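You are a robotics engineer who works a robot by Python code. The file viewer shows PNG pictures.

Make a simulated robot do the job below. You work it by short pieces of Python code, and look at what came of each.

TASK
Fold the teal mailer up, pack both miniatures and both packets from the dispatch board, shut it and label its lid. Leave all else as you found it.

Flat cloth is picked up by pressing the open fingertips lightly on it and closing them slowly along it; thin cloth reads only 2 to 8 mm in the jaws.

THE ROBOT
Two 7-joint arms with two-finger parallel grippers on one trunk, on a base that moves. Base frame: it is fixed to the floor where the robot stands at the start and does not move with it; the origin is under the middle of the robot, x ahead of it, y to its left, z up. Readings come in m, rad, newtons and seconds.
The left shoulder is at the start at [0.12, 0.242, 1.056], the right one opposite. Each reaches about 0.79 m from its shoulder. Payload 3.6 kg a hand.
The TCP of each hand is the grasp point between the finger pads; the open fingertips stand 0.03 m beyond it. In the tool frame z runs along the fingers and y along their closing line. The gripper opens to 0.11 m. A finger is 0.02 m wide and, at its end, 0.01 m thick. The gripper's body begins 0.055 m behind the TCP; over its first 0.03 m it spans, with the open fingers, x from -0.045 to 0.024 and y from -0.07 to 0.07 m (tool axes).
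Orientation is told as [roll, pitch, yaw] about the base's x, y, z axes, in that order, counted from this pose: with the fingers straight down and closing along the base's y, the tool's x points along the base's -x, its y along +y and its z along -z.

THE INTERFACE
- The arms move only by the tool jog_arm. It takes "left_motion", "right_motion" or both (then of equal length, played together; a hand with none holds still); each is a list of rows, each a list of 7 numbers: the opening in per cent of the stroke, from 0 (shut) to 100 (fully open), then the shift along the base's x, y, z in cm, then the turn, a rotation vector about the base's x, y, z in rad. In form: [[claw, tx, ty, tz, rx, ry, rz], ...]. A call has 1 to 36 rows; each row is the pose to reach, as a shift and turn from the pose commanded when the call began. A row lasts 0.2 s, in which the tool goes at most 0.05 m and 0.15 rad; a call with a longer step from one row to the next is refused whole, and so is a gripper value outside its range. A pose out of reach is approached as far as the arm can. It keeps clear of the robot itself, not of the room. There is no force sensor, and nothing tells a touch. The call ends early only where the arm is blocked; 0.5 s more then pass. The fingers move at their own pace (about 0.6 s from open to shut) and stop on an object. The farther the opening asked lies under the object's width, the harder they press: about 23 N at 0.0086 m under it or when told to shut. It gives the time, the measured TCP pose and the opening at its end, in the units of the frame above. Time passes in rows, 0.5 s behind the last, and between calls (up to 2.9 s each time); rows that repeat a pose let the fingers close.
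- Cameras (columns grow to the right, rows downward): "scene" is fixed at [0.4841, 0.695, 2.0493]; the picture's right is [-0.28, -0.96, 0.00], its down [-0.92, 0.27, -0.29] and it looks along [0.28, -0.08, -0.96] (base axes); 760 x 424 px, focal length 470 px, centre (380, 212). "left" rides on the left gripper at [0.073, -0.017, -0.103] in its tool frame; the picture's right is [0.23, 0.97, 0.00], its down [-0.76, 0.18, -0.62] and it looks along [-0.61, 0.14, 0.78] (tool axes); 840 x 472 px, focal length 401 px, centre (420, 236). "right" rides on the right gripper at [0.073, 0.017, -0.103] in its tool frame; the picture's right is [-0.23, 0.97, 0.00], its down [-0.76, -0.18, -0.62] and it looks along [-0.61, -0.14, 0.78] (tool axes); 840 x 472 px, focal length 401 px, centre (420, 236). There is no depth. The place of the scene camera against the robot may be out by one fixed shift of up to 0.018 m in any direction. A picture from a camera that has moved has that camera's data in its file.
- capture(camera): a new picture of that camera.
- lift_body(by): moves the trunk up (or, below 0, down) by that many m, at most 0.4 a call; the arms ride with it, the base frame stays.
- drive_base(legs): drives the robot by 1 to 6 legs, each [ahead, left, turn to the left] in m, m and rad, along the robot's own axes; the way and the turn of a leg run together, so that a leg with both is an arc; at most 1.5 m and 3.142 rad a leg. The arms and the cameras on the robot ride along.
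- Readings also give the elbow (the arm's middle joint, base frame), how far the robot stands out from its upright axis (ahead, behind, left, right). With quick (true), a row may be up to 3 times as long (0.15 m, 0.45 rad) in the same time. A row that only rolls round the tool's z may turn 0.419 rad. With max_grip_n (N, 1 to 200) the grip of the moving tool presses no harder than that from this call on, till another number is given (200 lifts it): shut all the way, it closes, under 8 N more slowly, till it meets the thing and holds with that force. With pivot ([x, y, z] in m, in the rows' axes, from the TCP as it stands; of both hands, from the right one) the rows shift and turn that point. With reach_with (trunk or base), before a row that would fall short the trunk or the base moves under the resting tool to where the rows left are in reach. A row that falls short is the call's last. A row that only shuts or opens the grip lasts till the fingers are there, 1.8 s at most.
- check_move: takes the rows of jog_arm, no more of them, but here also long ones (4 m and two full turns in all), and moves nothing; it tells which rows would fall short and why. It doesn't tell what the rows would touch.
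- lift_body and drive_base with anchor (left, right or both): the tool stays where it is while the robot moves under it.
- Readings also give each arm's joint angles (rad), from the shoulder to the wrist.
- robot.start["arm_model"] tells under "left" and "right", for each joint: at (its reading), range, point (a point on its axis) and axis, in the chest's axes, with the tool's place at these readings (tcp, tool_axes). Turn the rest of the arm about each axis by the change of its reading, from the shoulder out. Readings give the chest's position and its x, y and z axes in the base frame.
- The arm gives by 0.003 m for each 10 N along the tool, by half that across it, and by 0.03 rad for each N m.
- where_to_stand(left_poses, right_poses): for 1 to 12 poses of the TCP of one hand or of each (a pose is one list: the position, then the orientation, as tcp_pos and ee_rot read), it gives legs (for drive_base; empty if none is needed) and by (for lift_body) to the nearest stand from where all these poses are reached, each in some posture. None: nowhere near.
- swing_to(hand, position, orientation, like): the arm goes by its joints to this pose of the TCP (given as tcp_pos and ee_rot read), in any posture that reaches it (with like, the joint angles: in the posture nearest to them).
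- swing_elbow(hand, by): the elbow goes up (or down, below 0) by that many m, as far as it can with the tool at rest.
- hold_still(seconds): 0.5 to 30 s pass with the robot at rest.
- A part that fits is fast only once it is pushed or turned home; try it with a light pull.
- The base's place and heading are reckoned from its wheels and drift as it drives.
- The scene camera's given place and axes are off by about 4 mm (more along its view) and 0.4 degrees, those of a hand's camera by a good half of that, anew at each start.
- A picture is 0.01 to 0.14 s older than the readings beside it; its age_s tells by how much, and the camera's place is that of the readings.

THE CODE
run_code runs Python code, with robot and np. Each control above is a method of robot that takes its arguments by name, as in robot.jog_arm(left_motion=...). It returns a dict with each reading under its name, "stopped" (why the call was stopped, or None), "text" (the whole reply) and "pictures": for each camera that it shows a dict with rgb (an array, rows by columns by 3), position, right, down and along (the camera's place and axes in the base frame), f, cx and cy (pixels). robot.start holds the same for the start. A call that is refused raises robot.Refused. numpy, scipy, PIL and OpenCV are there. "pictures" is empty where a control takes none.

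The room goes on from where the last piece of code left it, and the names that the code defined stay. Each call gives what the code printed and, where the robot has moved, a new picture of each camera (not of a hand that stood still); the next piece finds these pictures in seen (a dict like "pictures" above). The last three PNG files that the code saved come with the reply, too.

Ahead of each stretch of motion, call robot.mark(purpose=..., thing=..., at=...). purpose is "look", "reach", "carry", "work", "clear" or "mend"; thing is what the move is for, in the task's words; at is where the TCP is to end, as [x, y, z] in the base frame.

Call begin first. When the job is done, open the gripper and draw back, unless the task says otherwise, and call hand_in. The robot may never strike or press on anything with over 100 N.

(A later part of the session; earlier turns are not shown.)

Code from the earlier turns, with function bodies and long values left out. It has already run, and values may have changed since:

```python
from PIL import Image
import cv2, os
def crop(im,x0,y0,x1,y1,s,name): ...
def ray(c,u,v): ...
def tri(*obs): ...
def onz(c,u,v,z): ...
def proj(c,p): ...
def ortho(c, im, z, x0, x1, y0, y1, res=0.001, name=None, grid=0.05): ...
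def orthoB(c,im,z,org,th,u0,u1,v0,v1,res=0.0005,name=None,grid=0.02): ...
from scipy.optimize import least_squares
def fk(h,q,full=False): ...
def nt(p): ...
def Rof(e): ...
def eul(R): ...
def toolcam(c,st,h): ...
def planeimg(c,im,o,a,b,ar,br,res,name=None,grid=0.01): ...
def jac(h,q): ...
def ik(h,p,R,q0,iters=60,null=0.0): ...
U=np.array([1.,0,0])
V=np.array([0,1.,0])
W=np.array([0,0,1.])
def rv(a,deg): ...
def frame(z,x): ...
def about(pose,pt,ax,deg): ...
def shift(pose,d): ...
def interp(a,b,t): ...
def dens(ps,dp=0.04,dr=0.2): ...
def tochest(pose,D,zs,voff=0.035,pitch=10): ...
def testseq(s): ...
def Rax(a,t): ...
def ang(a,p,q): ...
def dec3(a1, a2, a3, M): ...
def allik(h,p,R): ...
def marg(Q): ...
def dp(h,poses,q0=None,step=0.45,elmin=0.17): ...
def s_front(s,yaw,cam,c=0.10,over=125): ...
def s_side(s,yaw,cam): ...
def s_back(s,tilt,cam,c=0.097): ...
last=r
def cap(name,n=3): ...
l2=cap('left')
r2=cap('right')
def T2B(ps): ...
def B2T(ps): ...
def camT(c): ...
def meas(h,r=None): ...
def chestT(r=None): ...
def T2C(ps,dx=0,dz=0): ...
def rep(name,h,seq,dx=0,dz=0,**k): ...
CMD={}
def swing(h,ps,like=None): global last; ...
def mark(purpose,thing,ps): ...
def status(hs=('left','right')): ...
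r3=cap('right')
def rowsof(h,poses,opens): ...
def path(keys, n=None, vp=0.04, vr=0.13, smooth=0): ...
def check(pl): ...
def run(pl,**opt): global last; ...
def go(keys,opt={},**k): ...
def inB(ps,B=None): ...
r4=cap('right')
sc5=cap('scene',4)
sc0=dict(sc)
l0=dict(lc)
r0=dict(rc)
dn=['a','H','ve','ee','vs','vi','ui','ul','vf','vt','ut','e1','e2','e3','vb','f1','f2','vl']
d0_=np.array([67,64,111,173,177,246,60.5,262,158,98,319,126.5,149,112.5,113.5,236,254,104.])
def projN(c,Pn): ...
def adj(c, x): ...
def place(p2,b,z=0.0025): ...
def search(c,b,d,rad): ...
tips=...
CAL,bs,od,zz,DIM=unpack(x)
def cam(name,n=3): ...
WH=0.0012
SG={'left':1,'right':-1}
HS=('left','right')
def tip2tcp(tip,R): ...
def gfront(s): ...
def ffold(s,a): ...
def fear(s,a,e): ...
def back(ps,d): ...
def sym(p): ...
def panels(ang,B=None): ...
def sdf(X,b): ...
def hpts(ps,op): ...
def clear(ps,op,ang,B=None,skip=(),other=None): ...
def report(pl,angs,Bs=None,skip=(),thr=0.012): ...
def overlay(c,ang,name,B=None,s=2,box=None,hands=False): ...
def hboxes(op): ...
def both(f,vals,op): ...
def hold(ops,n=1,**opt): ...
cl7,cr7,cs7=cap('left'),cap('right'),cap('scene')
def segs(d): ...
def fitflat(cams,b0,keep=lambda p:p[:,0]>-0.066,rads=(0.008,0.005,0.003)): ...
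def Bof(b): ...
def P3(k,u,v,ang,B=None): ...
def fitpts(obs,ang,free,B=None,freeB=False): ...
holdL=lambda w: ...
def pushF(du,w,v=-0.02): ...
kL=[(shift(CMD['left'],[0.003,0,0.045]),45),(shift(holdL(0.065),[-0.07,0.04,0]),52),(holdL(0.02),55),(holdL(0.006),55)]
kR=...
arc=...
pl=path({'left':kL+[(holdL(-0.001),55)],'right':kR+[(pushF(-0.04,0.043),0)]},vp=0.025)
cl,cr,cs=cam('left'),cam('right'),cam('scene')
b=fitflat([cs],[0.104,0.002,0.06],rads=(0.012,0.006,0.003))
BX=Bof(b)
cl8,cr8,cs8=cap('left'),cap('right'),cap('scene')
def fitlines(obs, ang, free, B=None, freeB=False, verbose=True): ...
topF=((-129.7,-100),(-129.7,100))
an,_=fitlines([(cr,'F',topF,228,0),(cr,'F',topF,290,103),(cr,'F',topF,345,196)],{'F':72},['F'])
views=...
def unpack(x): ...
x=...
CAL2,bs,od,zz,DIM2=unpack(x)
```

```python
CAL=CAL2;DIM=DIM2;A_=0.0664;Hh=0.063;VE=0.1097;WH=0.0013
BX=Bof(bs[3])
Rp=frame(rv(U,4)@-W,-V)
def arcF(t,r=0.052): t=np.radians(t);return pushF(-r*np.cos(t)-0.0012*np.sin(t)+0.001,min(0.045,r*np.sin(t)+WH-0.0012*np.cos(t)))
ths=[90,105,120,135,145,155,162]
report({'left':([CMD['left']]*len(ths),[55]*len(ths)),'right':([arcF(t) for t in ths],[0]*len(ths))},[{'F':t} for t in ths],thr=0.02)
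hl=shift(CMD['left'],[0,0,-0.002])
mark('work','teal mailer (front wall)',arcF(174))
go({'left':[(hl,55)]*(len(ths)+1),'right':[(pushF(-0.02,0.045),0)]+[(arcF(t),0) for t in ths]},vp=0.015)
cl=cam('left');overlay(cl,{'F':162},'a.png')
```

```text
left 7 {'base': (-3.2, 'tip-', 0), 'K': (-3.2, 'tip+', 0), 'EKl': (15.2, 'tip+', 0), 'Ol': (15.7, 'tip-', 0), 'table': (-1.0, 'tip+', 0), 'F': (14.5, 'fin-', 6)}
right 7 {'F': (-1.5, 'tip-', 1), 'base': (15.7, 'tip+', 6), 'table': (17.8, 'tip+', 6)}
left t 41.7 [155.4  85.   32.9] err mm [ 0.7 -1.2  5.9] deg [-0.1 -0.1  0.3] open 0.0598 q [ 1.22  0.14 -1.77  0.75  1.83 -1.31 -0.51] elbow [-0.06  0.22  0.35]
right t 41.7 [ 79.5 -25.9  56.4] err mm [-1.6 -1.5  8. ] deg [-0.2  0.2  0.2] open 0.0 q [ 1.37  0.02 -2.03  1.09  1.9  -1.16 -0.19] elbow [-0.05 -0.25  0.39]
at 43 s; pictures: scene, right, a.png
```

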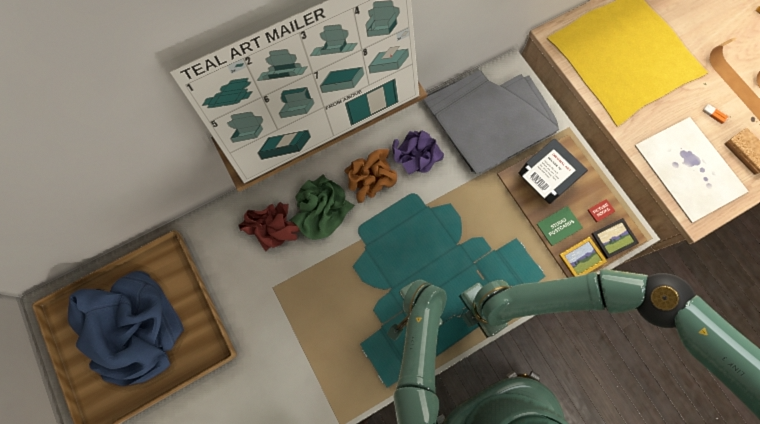

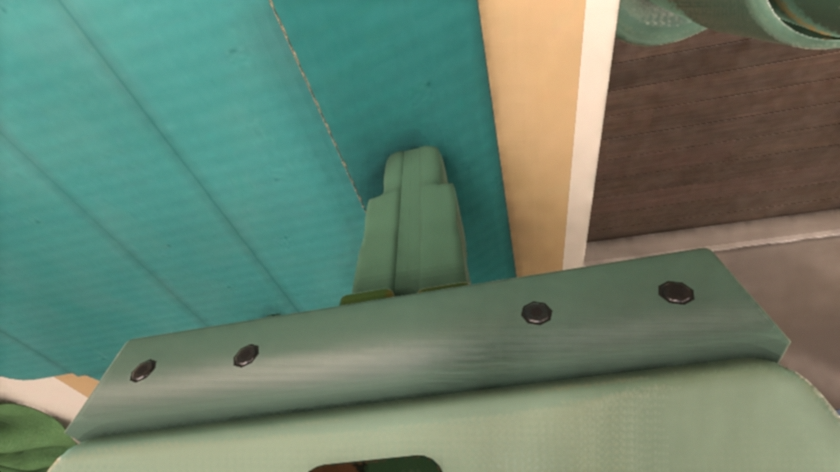

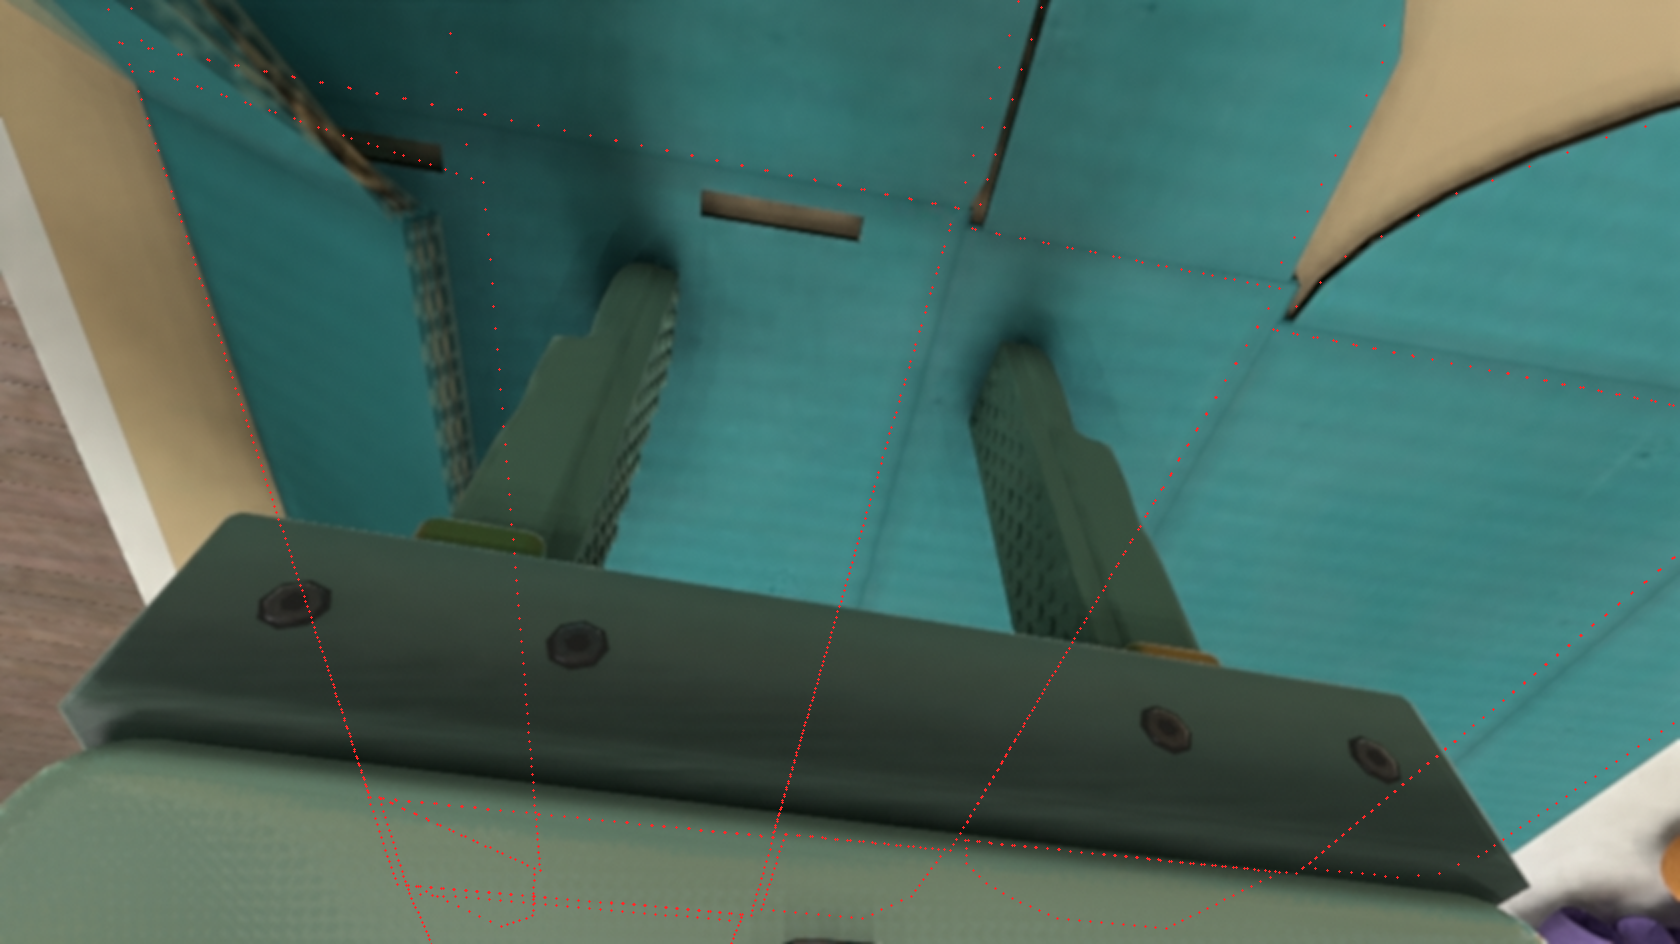

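```python
cl9=cam('left',1);Image.fromarray(cv2.resize(cl9['rgb'],None,fx=2,fy=2)).save('a.png')
cs=cam('scene',1);crop(cs['rgb'],330,170,620,424,4,'b.png')
mark('clear','teal mailer (front wall)',pushF(-0.035,0.05))
go({'right':[(arcF(t),0) for t in (145,120,90)]+[(pushF(-0.035,0.05),0)]},vp=0.02)
cl,cr,cs=cam('left'),cam('right'),cam('scene')
b=fitflat([cs],[0.109,-0.001,0.06],rads=(0.012,0.006,0.003));BX=Bof(b)
overlay(cs,{'F':76},'c.png',s=4,box=(330,170,620,424))
```

```text
right t 45.9 [ -4.1 -28.2  80.1] err mm [-0.3  0.1  0.2] deg [ 0.1 -0.2  0. ] open 0.0 q [ 1.51  0.1  -2.13  1.57  1.73 -1.09  0.22] elbow [-0.04 -0.28  0.43]
fit [111.6  -1.4] 4.05 [172] 0.17
at 46 s; pictures: scene, right, a.png, b.png, c.png
```

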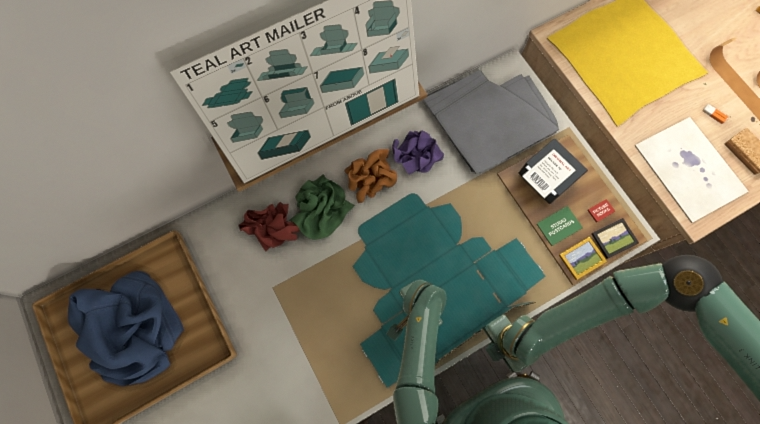

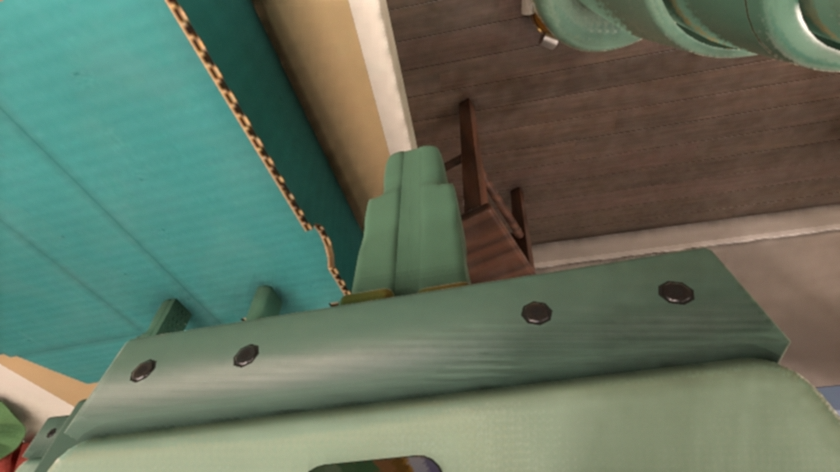

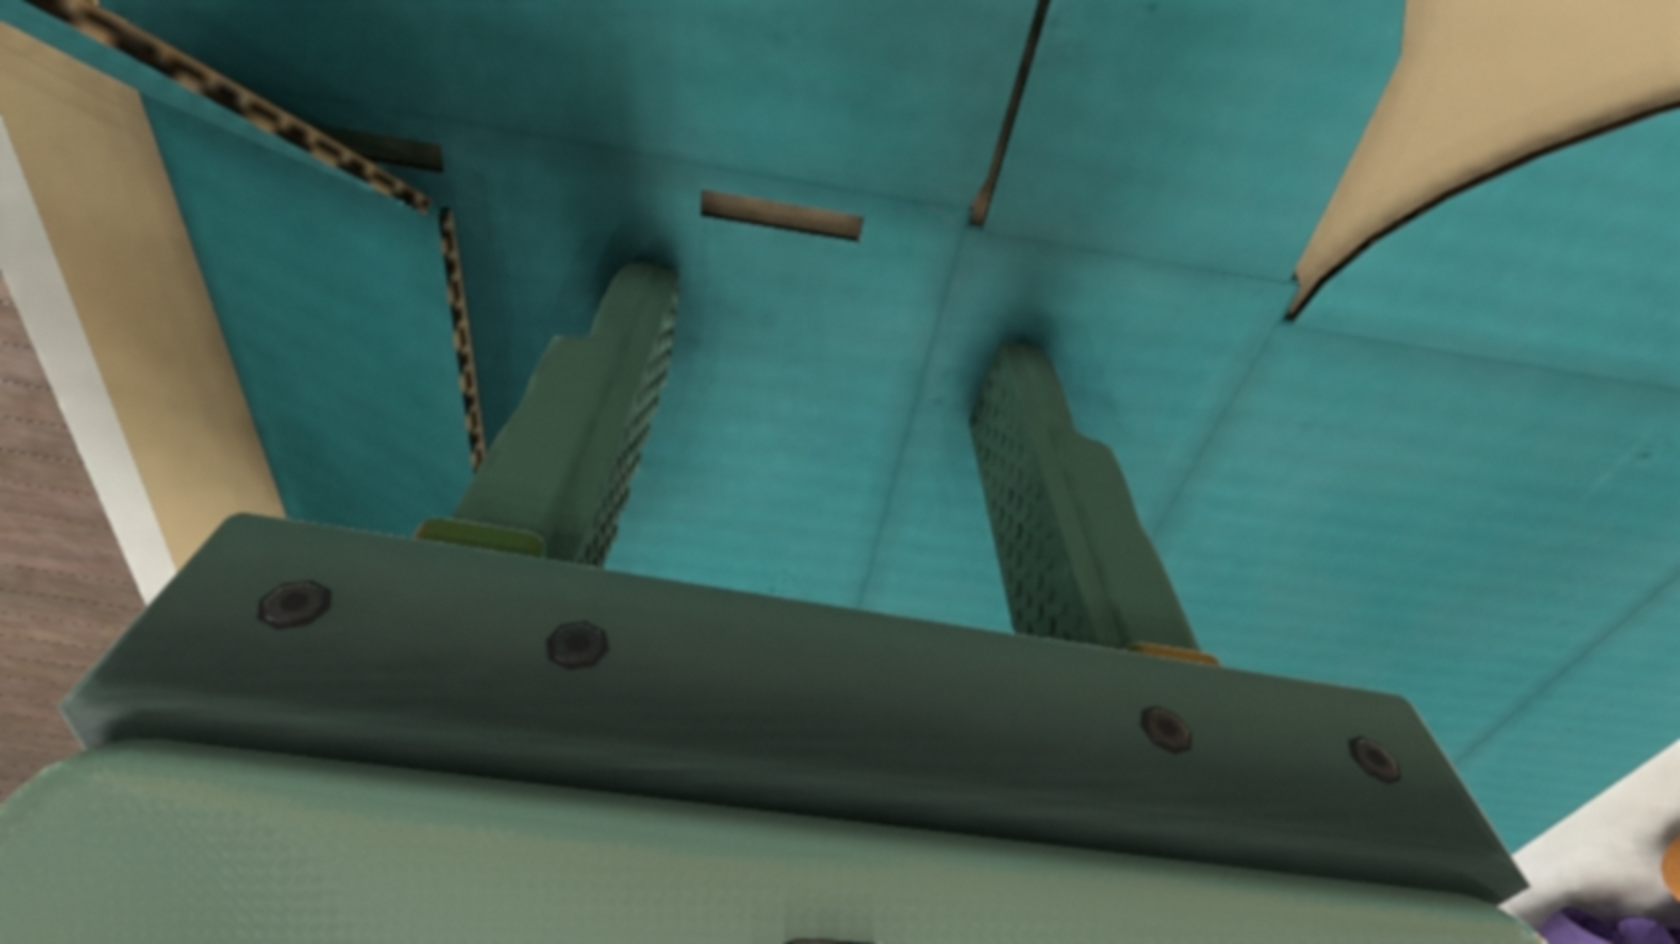

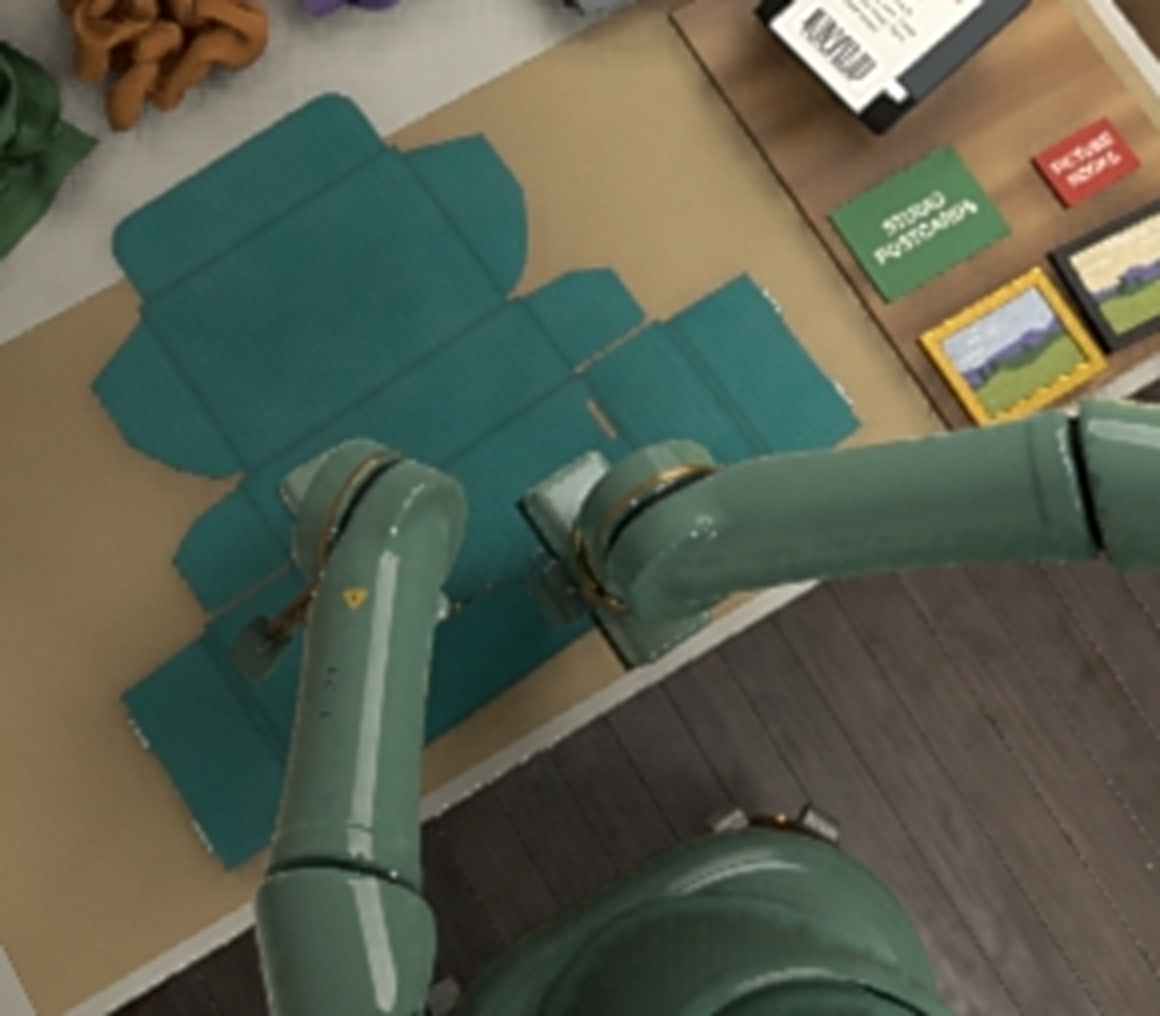

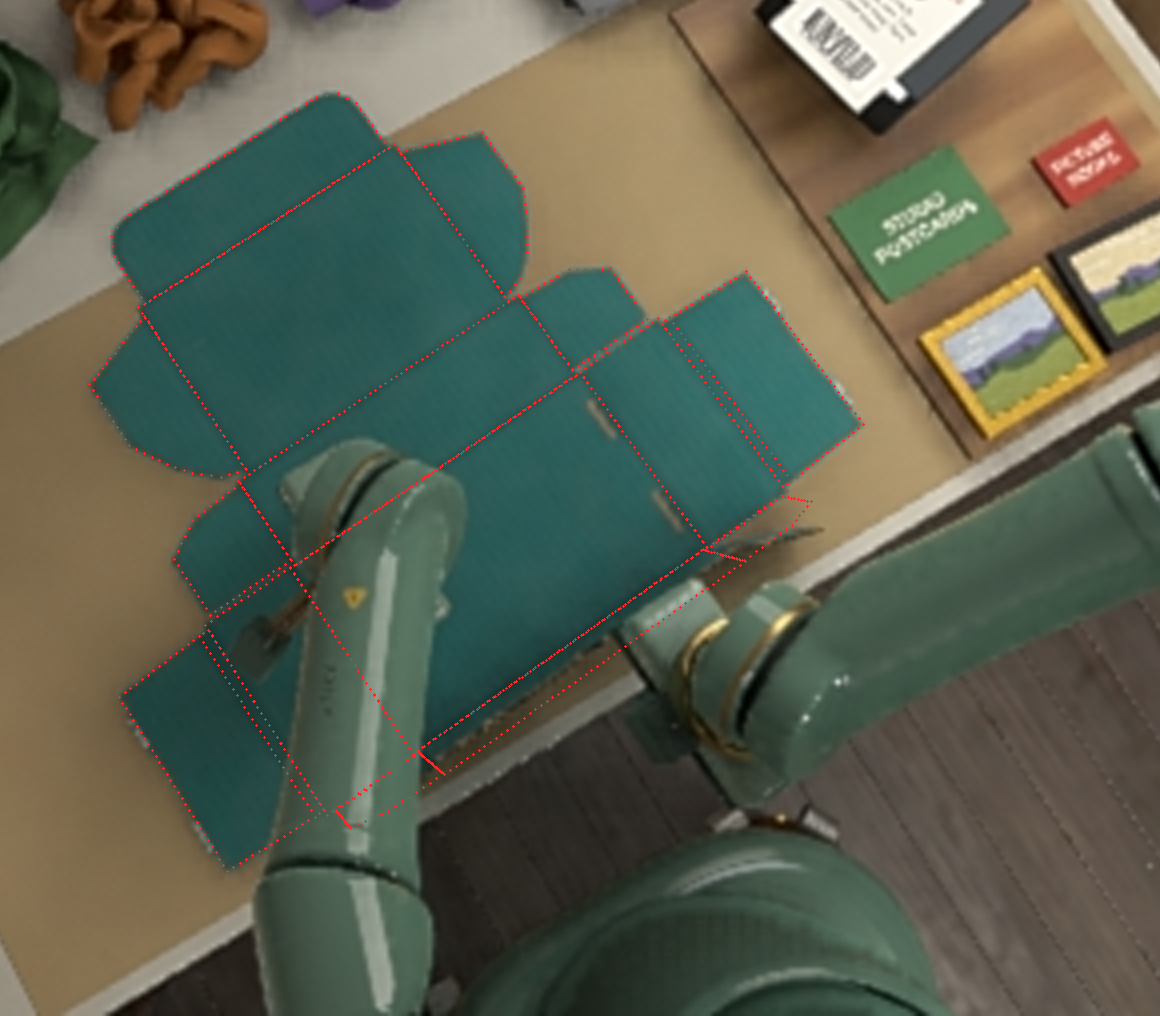

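```python
print('peak');fitlines([(cl9,'F',(-129.4,109.7),223,105),(cl9,'F',topF,238,228),(cl9,'EFl',((-127.7,110),(-125,148)),100,42)],{'F':155,'EFl':-50},['F','EFl'])
an,_=fitlines([(cr,'F',topF,172,0),(cr,'F',topF,240,112),(cr,'F',topF,305,228),(cs,'EFr',(-111,-171),330+821/4,170+530/4)],{'F':85,'EFr':-20},['F','EFr'])
an['EFl']=an['EFr']
overlay(cl,an,'a.png');overlay(cr,an,'b.png');overlay(cs,an,'c.png',s=5,box=(380,240,560,400))
```

```text
peak
{'F': 152.7, 'EFl': -52.9} [111.6  -1.4   0. ] 4.05 [-0.9  0.4 -1.6 -0. ]
{'F': 84.1, 'EFr': -22.3} [111.6  -1.4   0. ] 4.05 [-0.6 -1.2  2.5  0.3 -0.1]
at 46 s; pictures: a.png, b.png, c.png
```

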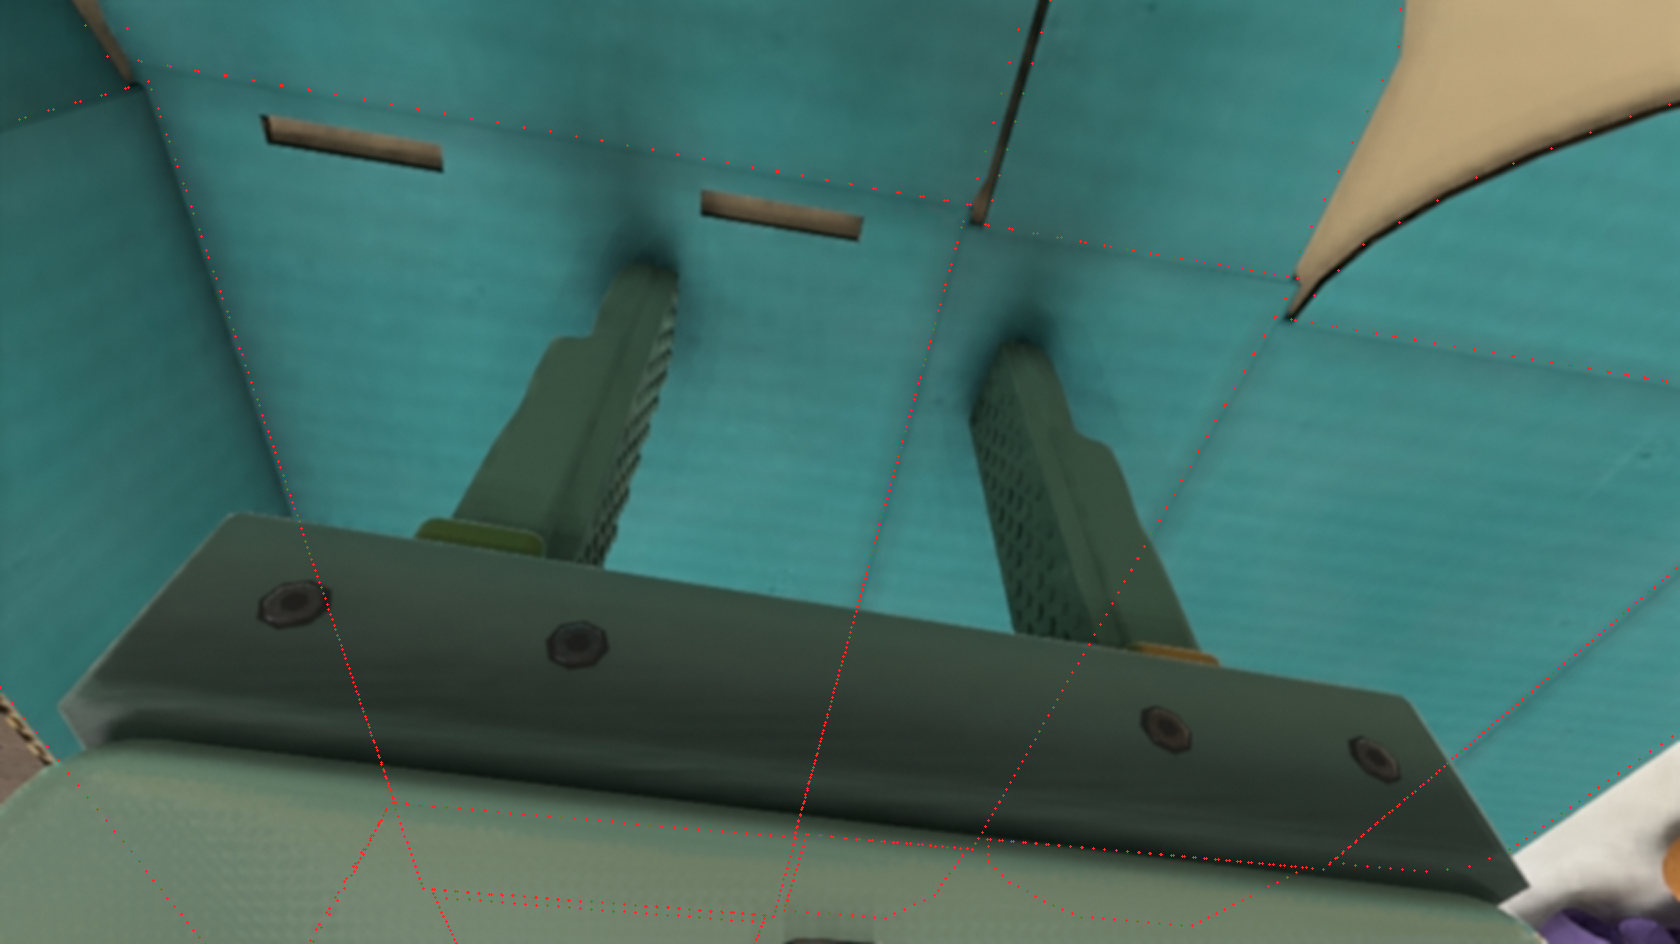

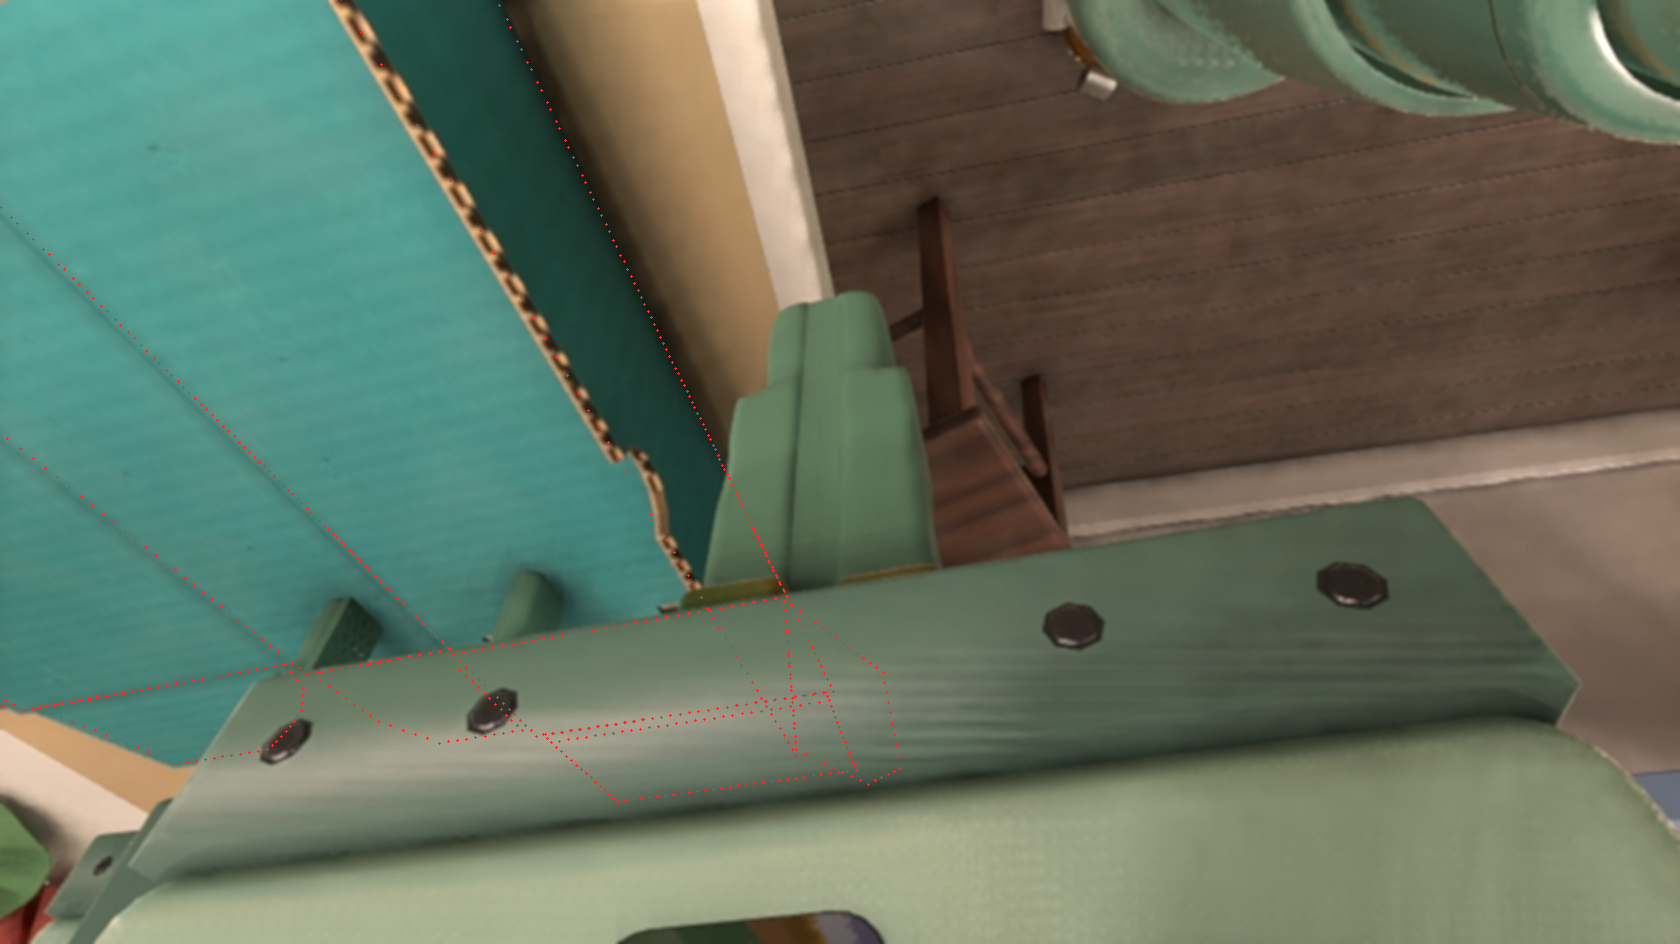

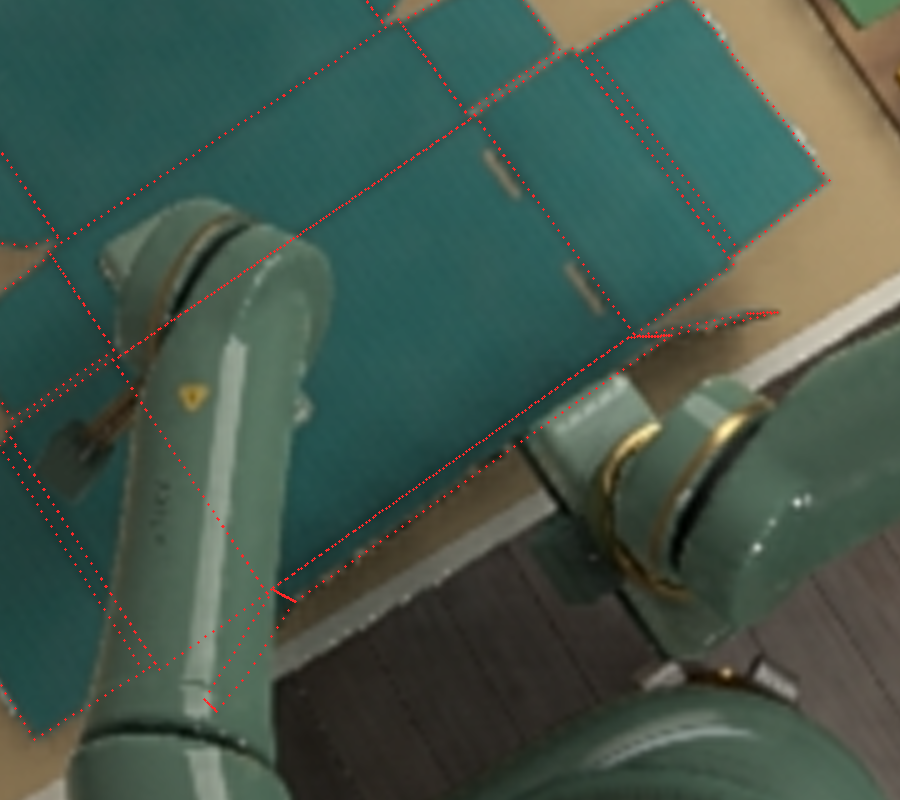

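```python
def gfront(s): return tip2tcp([-0.0885,s*0.150,WH],frame(rv(W,-s*10)@U,s*V))
F0=85
BX2=(np.array([0.012,-0.02,0]),np.eye(3))
ge={h:inB(fear(SG[h],F0,-22)) for h in HS}
kL=[(shift(CMD['left'],[-0.005,0.003,0.035]),52),(shift(CMD['left'],[-0.05,0.03,0.062]),45),(back(ge['left'],0.055),38),(back(ge['left'],0.02),38)]
kR=[(shift(CMD['right'],[-0.003,-0.02,0.022]),10),(shift(CMD['right'],[0.01,-0.07,0.03]),30),(back(ge['right'],0.055),38),(back(ge['right'],0.02),38)]
plA=path({'left':kL,'right':kR},vp=0.025);report(plA,an)
seq=[(-22,-22,0),(20,20,0.3),(60,60,0.7),(85,85,1),(115,80,1),(145,80,1),(110,110,1),(80,145,1),(78,110,1),(78,78,1)]
kE={h:[(inB(fear(SG[h],F0+2,e[i]),interp(BX,BX2,e[2])),0) for e in seq] for i,h in enumerate(HS)}
plE={h:([k[0] for k in kE[h]],[2]*len(seq)) for h in HS}
report(plE,[{'F':F0+2,'EFl':e[0],'EFr':e[1]} for e in seq],[interp(BX,BX2,e[2]) for e in seq],skip=('EFl','EFr'),thr=0.015)
check({h:([k[0] for k in (kL if h=='left' else kR)]+plE[h][0],[30]*(4+len(seq))) for h in HS})
def gside(s,gam,cm=1): return tip2tcp([-0.023,s*0.205,WH],frame(rv(W,-s*gam)@U,cm*s*V))
def pitchB(phi,uc,v0=-0.02): return about((np.array([uc-A_,v0,0]),np.eye(3)),[uc,0,WH],V,phi)
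for dz,dx in((0,0),(-0.08,0.025)):
  for gam in(25,35,45):
    for cm in (1,-1):
      for h in HS:
        s=SG[h];g=gside(s,gam,cm)
        sq=[inB(g,pitchB(p,u)) for p,u in((0,.078),(30,.078),(60,.07),(90,.03),(120,-.02),(142,-.03))]
        rep('dz%.2f g%d c%d'%(dz,gam,cm),h,sq,dx,dz)
```

```text
left 11 {'base': (6.6, 'tip-', 0), 'K': (6.6, 'tip+', 0), 'table': (8.8, 'tip+', 0), 'F': (11.5, 'tip-', 5), 'EFl': (5.8, 'tip-', 6)}
right 11 {}
left 10 {'F': (7.0, 'fin+', 5), 'hand': (6.9, 'body', 7)}
right 10 {'hand': (6.9, 'body', 5), 'F': (7.0, 'fin-', 7)}
every row is in reach
dz0.00 g25 c1 left FAIL at 23 25
dz0.00 g25 c1 right FAIL at 23 25
dz0.00 g25 c-1 left FAIL at 23 25
dz0.00 g25 c-1 right FAIL at 23 25
dz0.00 g35 c1 left FAIL at 24 25
dz0.00 g35 c1 right FAIL at 24 25
dz0.00 g35 c-1 left FAIL at 24 25
dz0.00 g35 c-1 right FAIL at 24 25
dz0.00 g45 c1 left FAIL at 24 25
dz0.00 g45 c1 right FAIL at 24 25
dz0.00 g45 c-1 left FAIL at 24 25
dz0.00 g45 c-1 right FAIL at 24 25
dz-0.08 g25 c1 left margin 0.11 [-0.4  0.7 -0.5  1.8 -2.3 -0.6  1.5] [ 1.2  0.5 -1.6  0.9 -1.8  2.4  1.2] elbow [-0.45  0.34  0.15] [-0.06  0.46  0.29]
dz-0.08 g25 c1 right margin 0.01 [-0.4  0.7 -0.5  1.8 -2.3 -0.6  1.4] [ 1.2  0.5 -1.6  0.9 -1.8  2.3  1.3] elbow [-0.46 -0.52  0.12] [-0.06 -0.37  0.29]
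dz-0.08 g25 c-1 left margin 0.11 [-0.4  0.7 -0.5  1.8 -2.3 -0.6 -1.7] [ 1.2  0.5 -1.6  0.9 -1.8  2.4 -1.9] elbow [-0.45  0.34  0.15] [-0.06  0.46  0.29]
dz-0.08 g25 c-1 right margin 0.01 [-0.4  0.7 -0.5  1.8 -2.3 -0.6 -1.8] [ 1.2  0.5 -1.6  0.9 -1.8  2.3 -1.8] elbow [-0.46 -0.52  0.12] [-0.06 -0.37  0.29]
dz-0.08 g35 c1 left margin 0.27 [-0.2  0.9 -0.8  1.7 -2.2 -0.8  1.6] [ 1.1  0.6 -1.3  0.9 -1.8  2.3  1.3] elbow [-0.4   0.36  0.2 ] [-0.08  0.47  0.27]
dz-0.08 g35 c1 right margin 0.25 [-0.3  0.8 -0.7  1.8 -2.3 -0.7  1.6] [ 1.1  0.6 -1.3  0.9 -1.8  2.3  1.4] elbow [-0.4  -0.53  0.18] [-0.08 -0.42  0.26]
dz-0.08 g35 c-1 left margin 0.27 [-0.2  0.9 -0.8  1.7 -2.2 -0.8 -1.6] [ 1.1  0.6 -1.3  0.9 -1.8  2.3 -1.9] elbow [-0.4   0.36  0.2 ] [-0.08  0.47  0.27]
dz-0.08 g35 c-1 right margin 0.25 [-0.3  0.8 -0.7  1.8 -2.3 -0.7 -1.6] [ 1.1  0.6 -1.3  0.9 -1.8  2.3 -1.8] elbow [-0.4  -0.53  0.18] [-0.08 -0.42  0.26]
dz-0.08 g45 c1 left margin 0.40 [-0.4  0.1  0.3  1.7 -1.5  1.3 -0.7] [ 0.9  0.7 -1.1  0.9 -1.9  2.3  1.3] elbow [-0.43  0.26  0.11] [-0.11  0.43  0.24]
dz-0.08 g45 c1 right margin 0.37 [ 0.2  1.  -1.3  1.7 -2.  -0.9  1.6] [ 1.1  0.7 -1.5  1.  -1.4  2.   1.4] elbow [-0.29 -0.56  0.22] [-0.09 -0.44  0.32]
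dz-0.08 g45 c-1 left FAIL at 24 25
dz-0.08 g45 c-1 right margin 0.37 [ 0.2  1.  -1.3  1.7 -2.  -0.9 -1.5] [ 1.1  0.7 -1.5  1.  -1.4  2.  -1.7] elbow [-0.29 -0.56  0.22] [-0.09 -0.44  0.32]
at 46 s; pictures: scene
```

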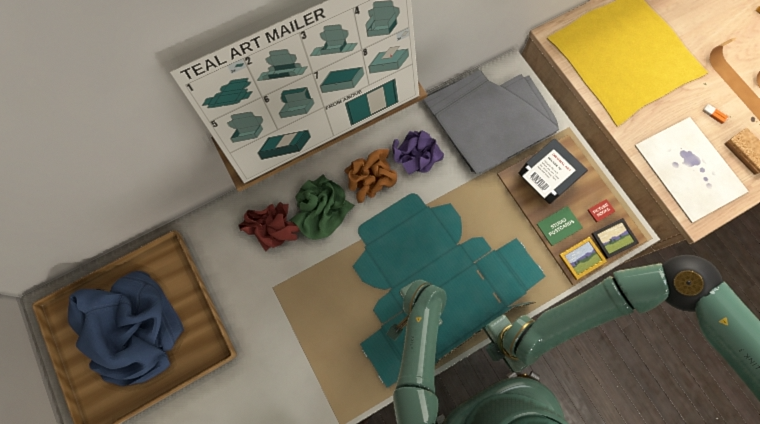

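```python
kL=[(shift(CMD['left'],[-0.005,0.003,0.035]),52),(shift(CMD['left'],[-0.06,0.035,0.072]),45),(back(ge['left'],0.052),38)]
kR=[(shift(CMD['right'],[-0.003,-0.02,0.022]),10),(shift(CMD['right'],[0.01,-0.07,0.03]),30),(back(ge['right'],0.052),38)]
plA=path({'left':kL,'right':kR},vp=0.03);report(plA,an)
mark('reach','teal mailer (front ears)',ge['left'])
run(plA)
cl,cr,cs=cam('left'),cam('right'),cam('scene')
b=fitflat([cs],[0.111,-0.001,0.07]);BX=Bof(b)
overlay(cl,an,'a.png',box=(100,0,740,330));overlay(cr,an,'b.png',box=(100,0,740,330))
```

```text
left 9 {'base': (8.7, 'tip-', 0), 'K': (8.7, 'tip+', 0), 'table': (10.9, 'tip+', 0), 'EFl': (8.6, 'tip-', 5)}
right 9 {}
left t 48.4 [  3.8 150.8 101.4] err mm [-0.9 -0.9 -0.6] deg [-0.2 -0.1 -0. ] open 0.0418 q [ 1.35  0.84 -1.91  2.    1.33 -1.15  0.54] elbow [-0.13  0.42  0.41]
right t 48.4 [  28.9 -168.3  101.8] err mm [ 1.5 -0.2 -0.2] deg [-0.1 -0.2  0.2] open 0.0419 q [ 1.58  0.58 -2.18  1.86  1.42 -0.92  0.42] elbow [-0.08 -0.43  0.45]
fit [111.4  -1.5] 4.13 [194] 0.18
at 48 s; pictures: scene, right, left, a.png, b.png
```

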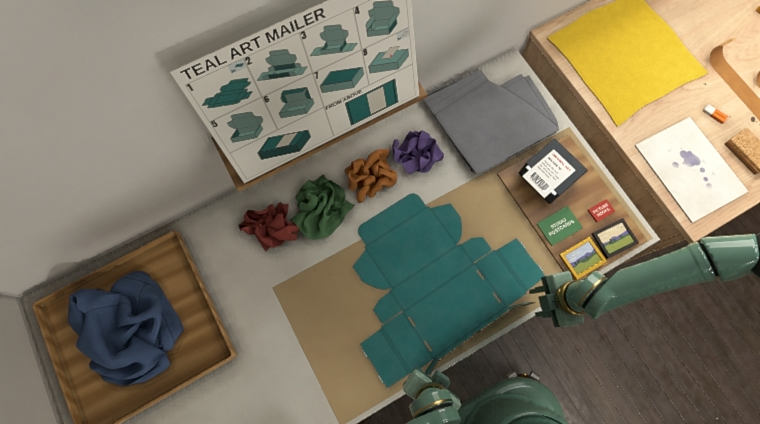

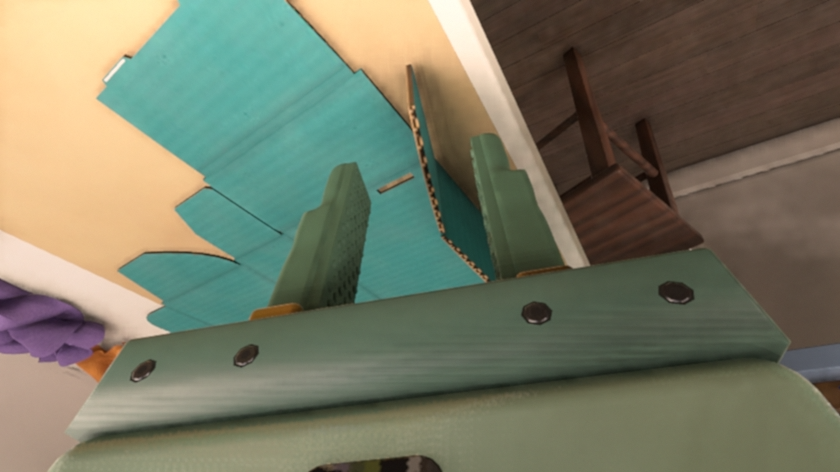

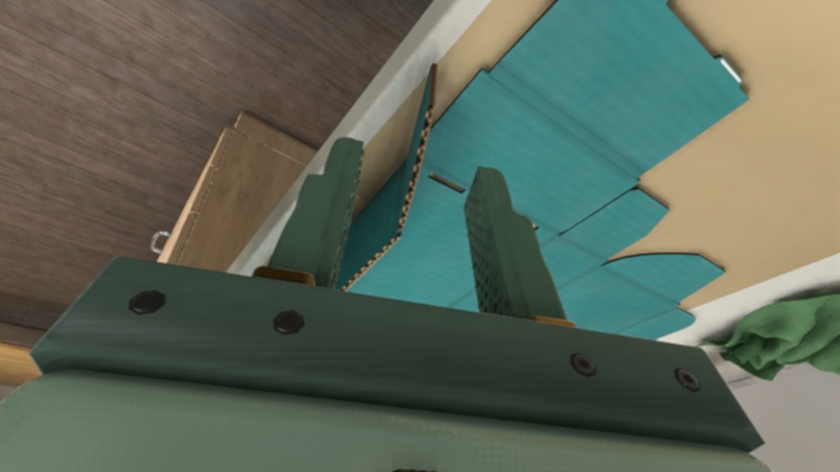

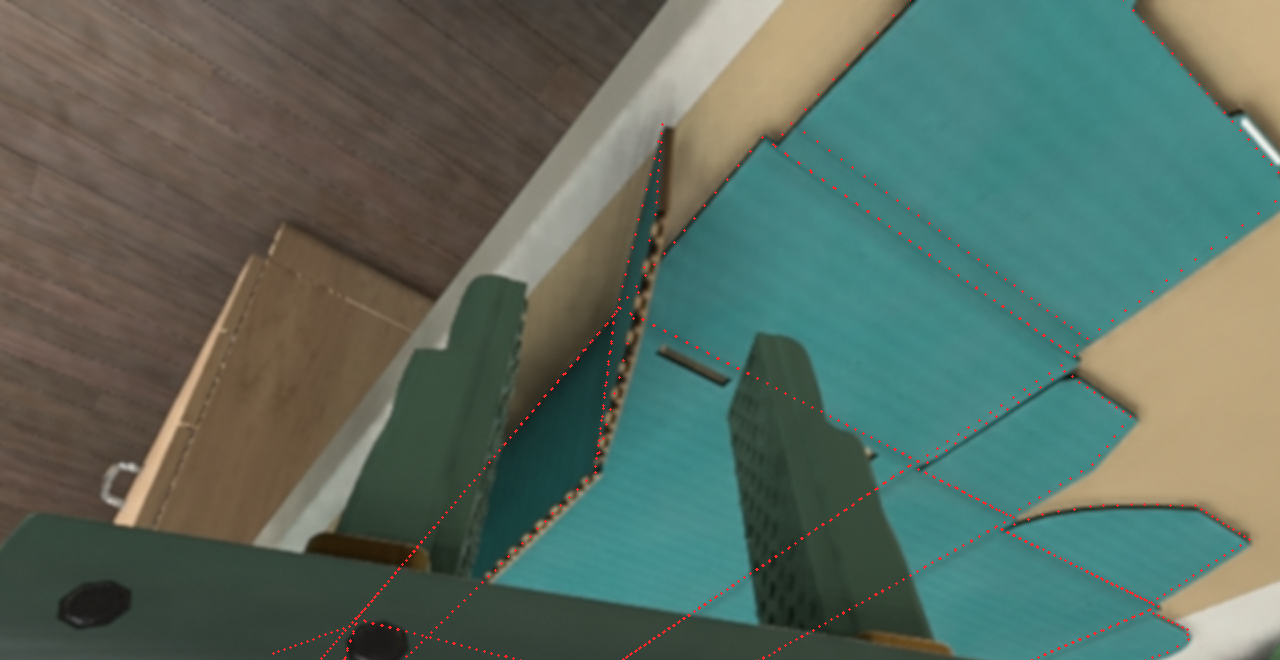

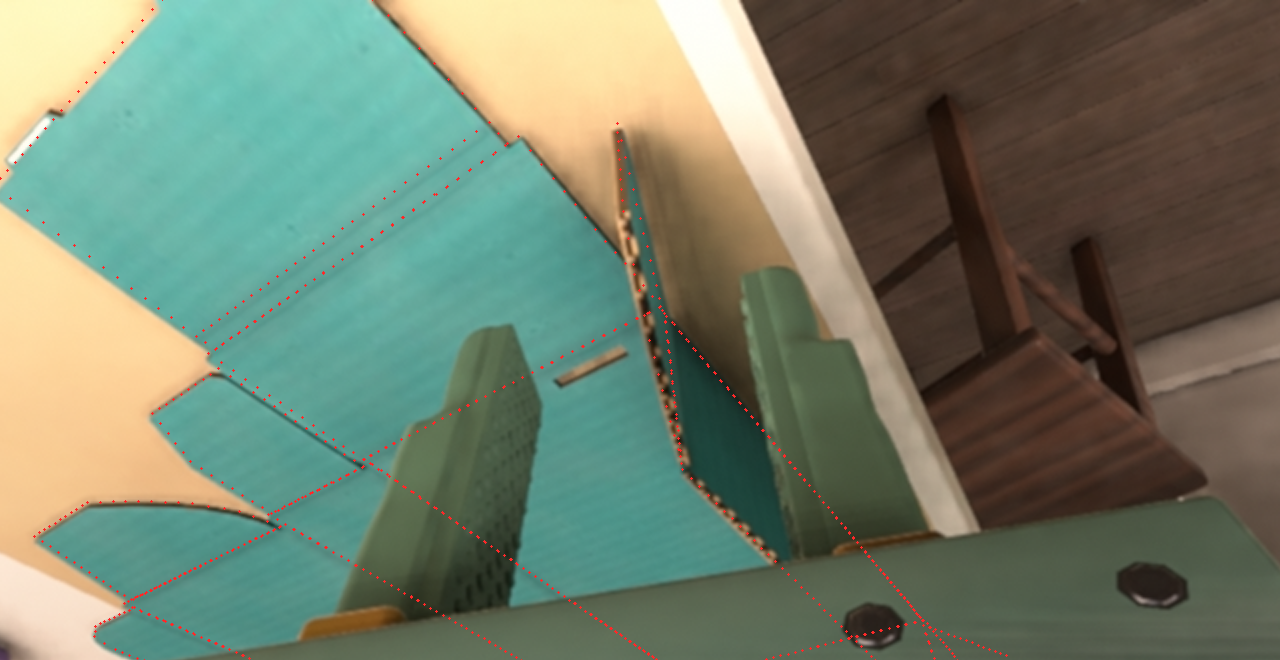

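```python
ge={h:inB(fear(SG[h],F0,-22)) for h in HS}
go({h:[(ge[h],22)] for h in HS},vp=0.018)
hold({'left':0,'right':0})
seq=np.array([(-22,-22,0,85),(20,20,0.25,87),(60,60,0.65,87),(85,85,0.9,87),(115,80,1,87),(145,78,1,87),(108,108,1,87),(78,145,1,87),(76,76,1,87)],float)
ds=[]
for a,b in zip(seq,seq[1:]):
    n=int(np.ceil(np.abs(b-a)[:2].max()/5));ds+=[a+(b-a)*(i+1)/n for i in range(n)]
kE={h:[(inB(fear(SG[h],e[3],e[i]),interp(BX,BX2,e[2])),0) for e in ds] for i,h in enumerate(HS)}
mark('work','teal mailer (front ears)',kE['left'][-1][0])
n1=[i for i,e in enumerate(ds) if e[0]==145][0]+1;n2=[i for i,e in enumerate(ds) if e[1]==145][0]+1
for a,b in((0,n1),(n1,n2),(n2,len(ds))):
    if not go({h:kE[h][a:b] for h in HS},vr=0.125): break
BX=BX2
cl,cr,cs=cam('left'),cam('right'),cam('scene')
an={'F':87,'EFl':76,'EFr':76}
b=fitflat([cs],[0.012,-0.02,0])
overlay(cl,an,'a.png',box=(100,0,740,330));overlay(cr,an,'b.png',box=(100,0,740,330));overlay(cs,an,'c.png',s=4,box=(330,170,620,424))
```

```text
left t 50.1 [ 12.9 143.4  51.9] err mm [ 0.1 -0.2  0.6] deg [-0.   0.2 -0.2] open 0.0245 q [ 1.25  0.75 -1.91  1.84  1.25 -1.06  0.5 ] elbow [-0.12  0.4   0.38]
right t 50.1 [  35.7 -157.3   51.6] err mm [1.  2.  0.3] deg [-0.1  0.3  0.1] open 0.0245 q [ 1.47  0.5  -2.19  1.7   1.37 -0.84  0.39] elbow [-0.07 -0.4   0.42]
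left t 50.7 [ 13.4 143.5  52.3] err mm [ 0.6 -0.1  1. ] deg [ 0.3 -0.  -0. ] open 0.002 q [ 1.25  0.75 -1.91  1.84  1.25 -1.07  0.5 ] elbow [-0.12  0.4   0.38]
right t 50.7 [  35.2 -157.3   51.8] err mm [0.5 2.  0.5] deg [-0.2  0.1  0. ] open 0.0022 q [ 1.47  0.5  -2.19  1.7   1.37 -0.84  0.39] elbow [-0.07 -0.4   0.42]
left t 56.3 [-31.3  52.4  53.4] err mm [-0.3  0.  -0.8] deg [ 0.1  0.1 -0.3] open 0.002 q [ 1.34  0.3  -2.02  1.69  1.67 -1.48 -2.15] elbow [-0.06  0.27  0.38]
right t 56.3 [ -10.8 -140.    55. ] err mm [ 1.9 -0.8 -0.2] deg [-0.1  0.   0.2] open 0.0022 q [ 1.43  0.41 -2.1   1.66  1.75 -1.16 -1.31] elbow [-0.06 -0.37  0.4 ]
left t 59.3 [-11.   98.2  54.7] err mm [ 1.7 -0.9 -0.5] deg [-0.   0.1 -0. ] open 0.002 q [ 1.34  0.52 -1.98  1.7   1.71 -1.26 -1.32] elbow [-0.07  0.34  0.39]
right t 59.3 [-30.4 -93.3  53.4] err mm [ 0.6 -0.9 -0.8] deg [-0.1  0.1  0.2] open 0.0022 q [ 1.4   0.19 -2.1   1.63  1.73 -1.39 -2.15] elbow [-0.05 -0.31  0.4 ]
left t 61.8 [-12.2 100.   55.5] err mm [ 0.8 -0.7  0.3] deg [ 0.   0.  -0.3] open 0.002 q [ 1.34  0.52 -1.98  1.7   1.7  -1.25 -1.3 ] elbow [-0.08  0.35  0.39]
right t 61.8 [ -12.6 -140.7   54.7] err mm [ 0.4 -0.  -0.5] deg [-0.1  0.2  0.1] open 0.0022 q [ 1.44  0.41 -2.12  1.67  1.75 -1.14 -1.29] elbow [-0.06 -0.38  0.41]
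fit [ 12.2 -20.9] -0.04 [154] 0.16
at 62 s; pictures: scene, right, left, a.png, b.png, c.png
```

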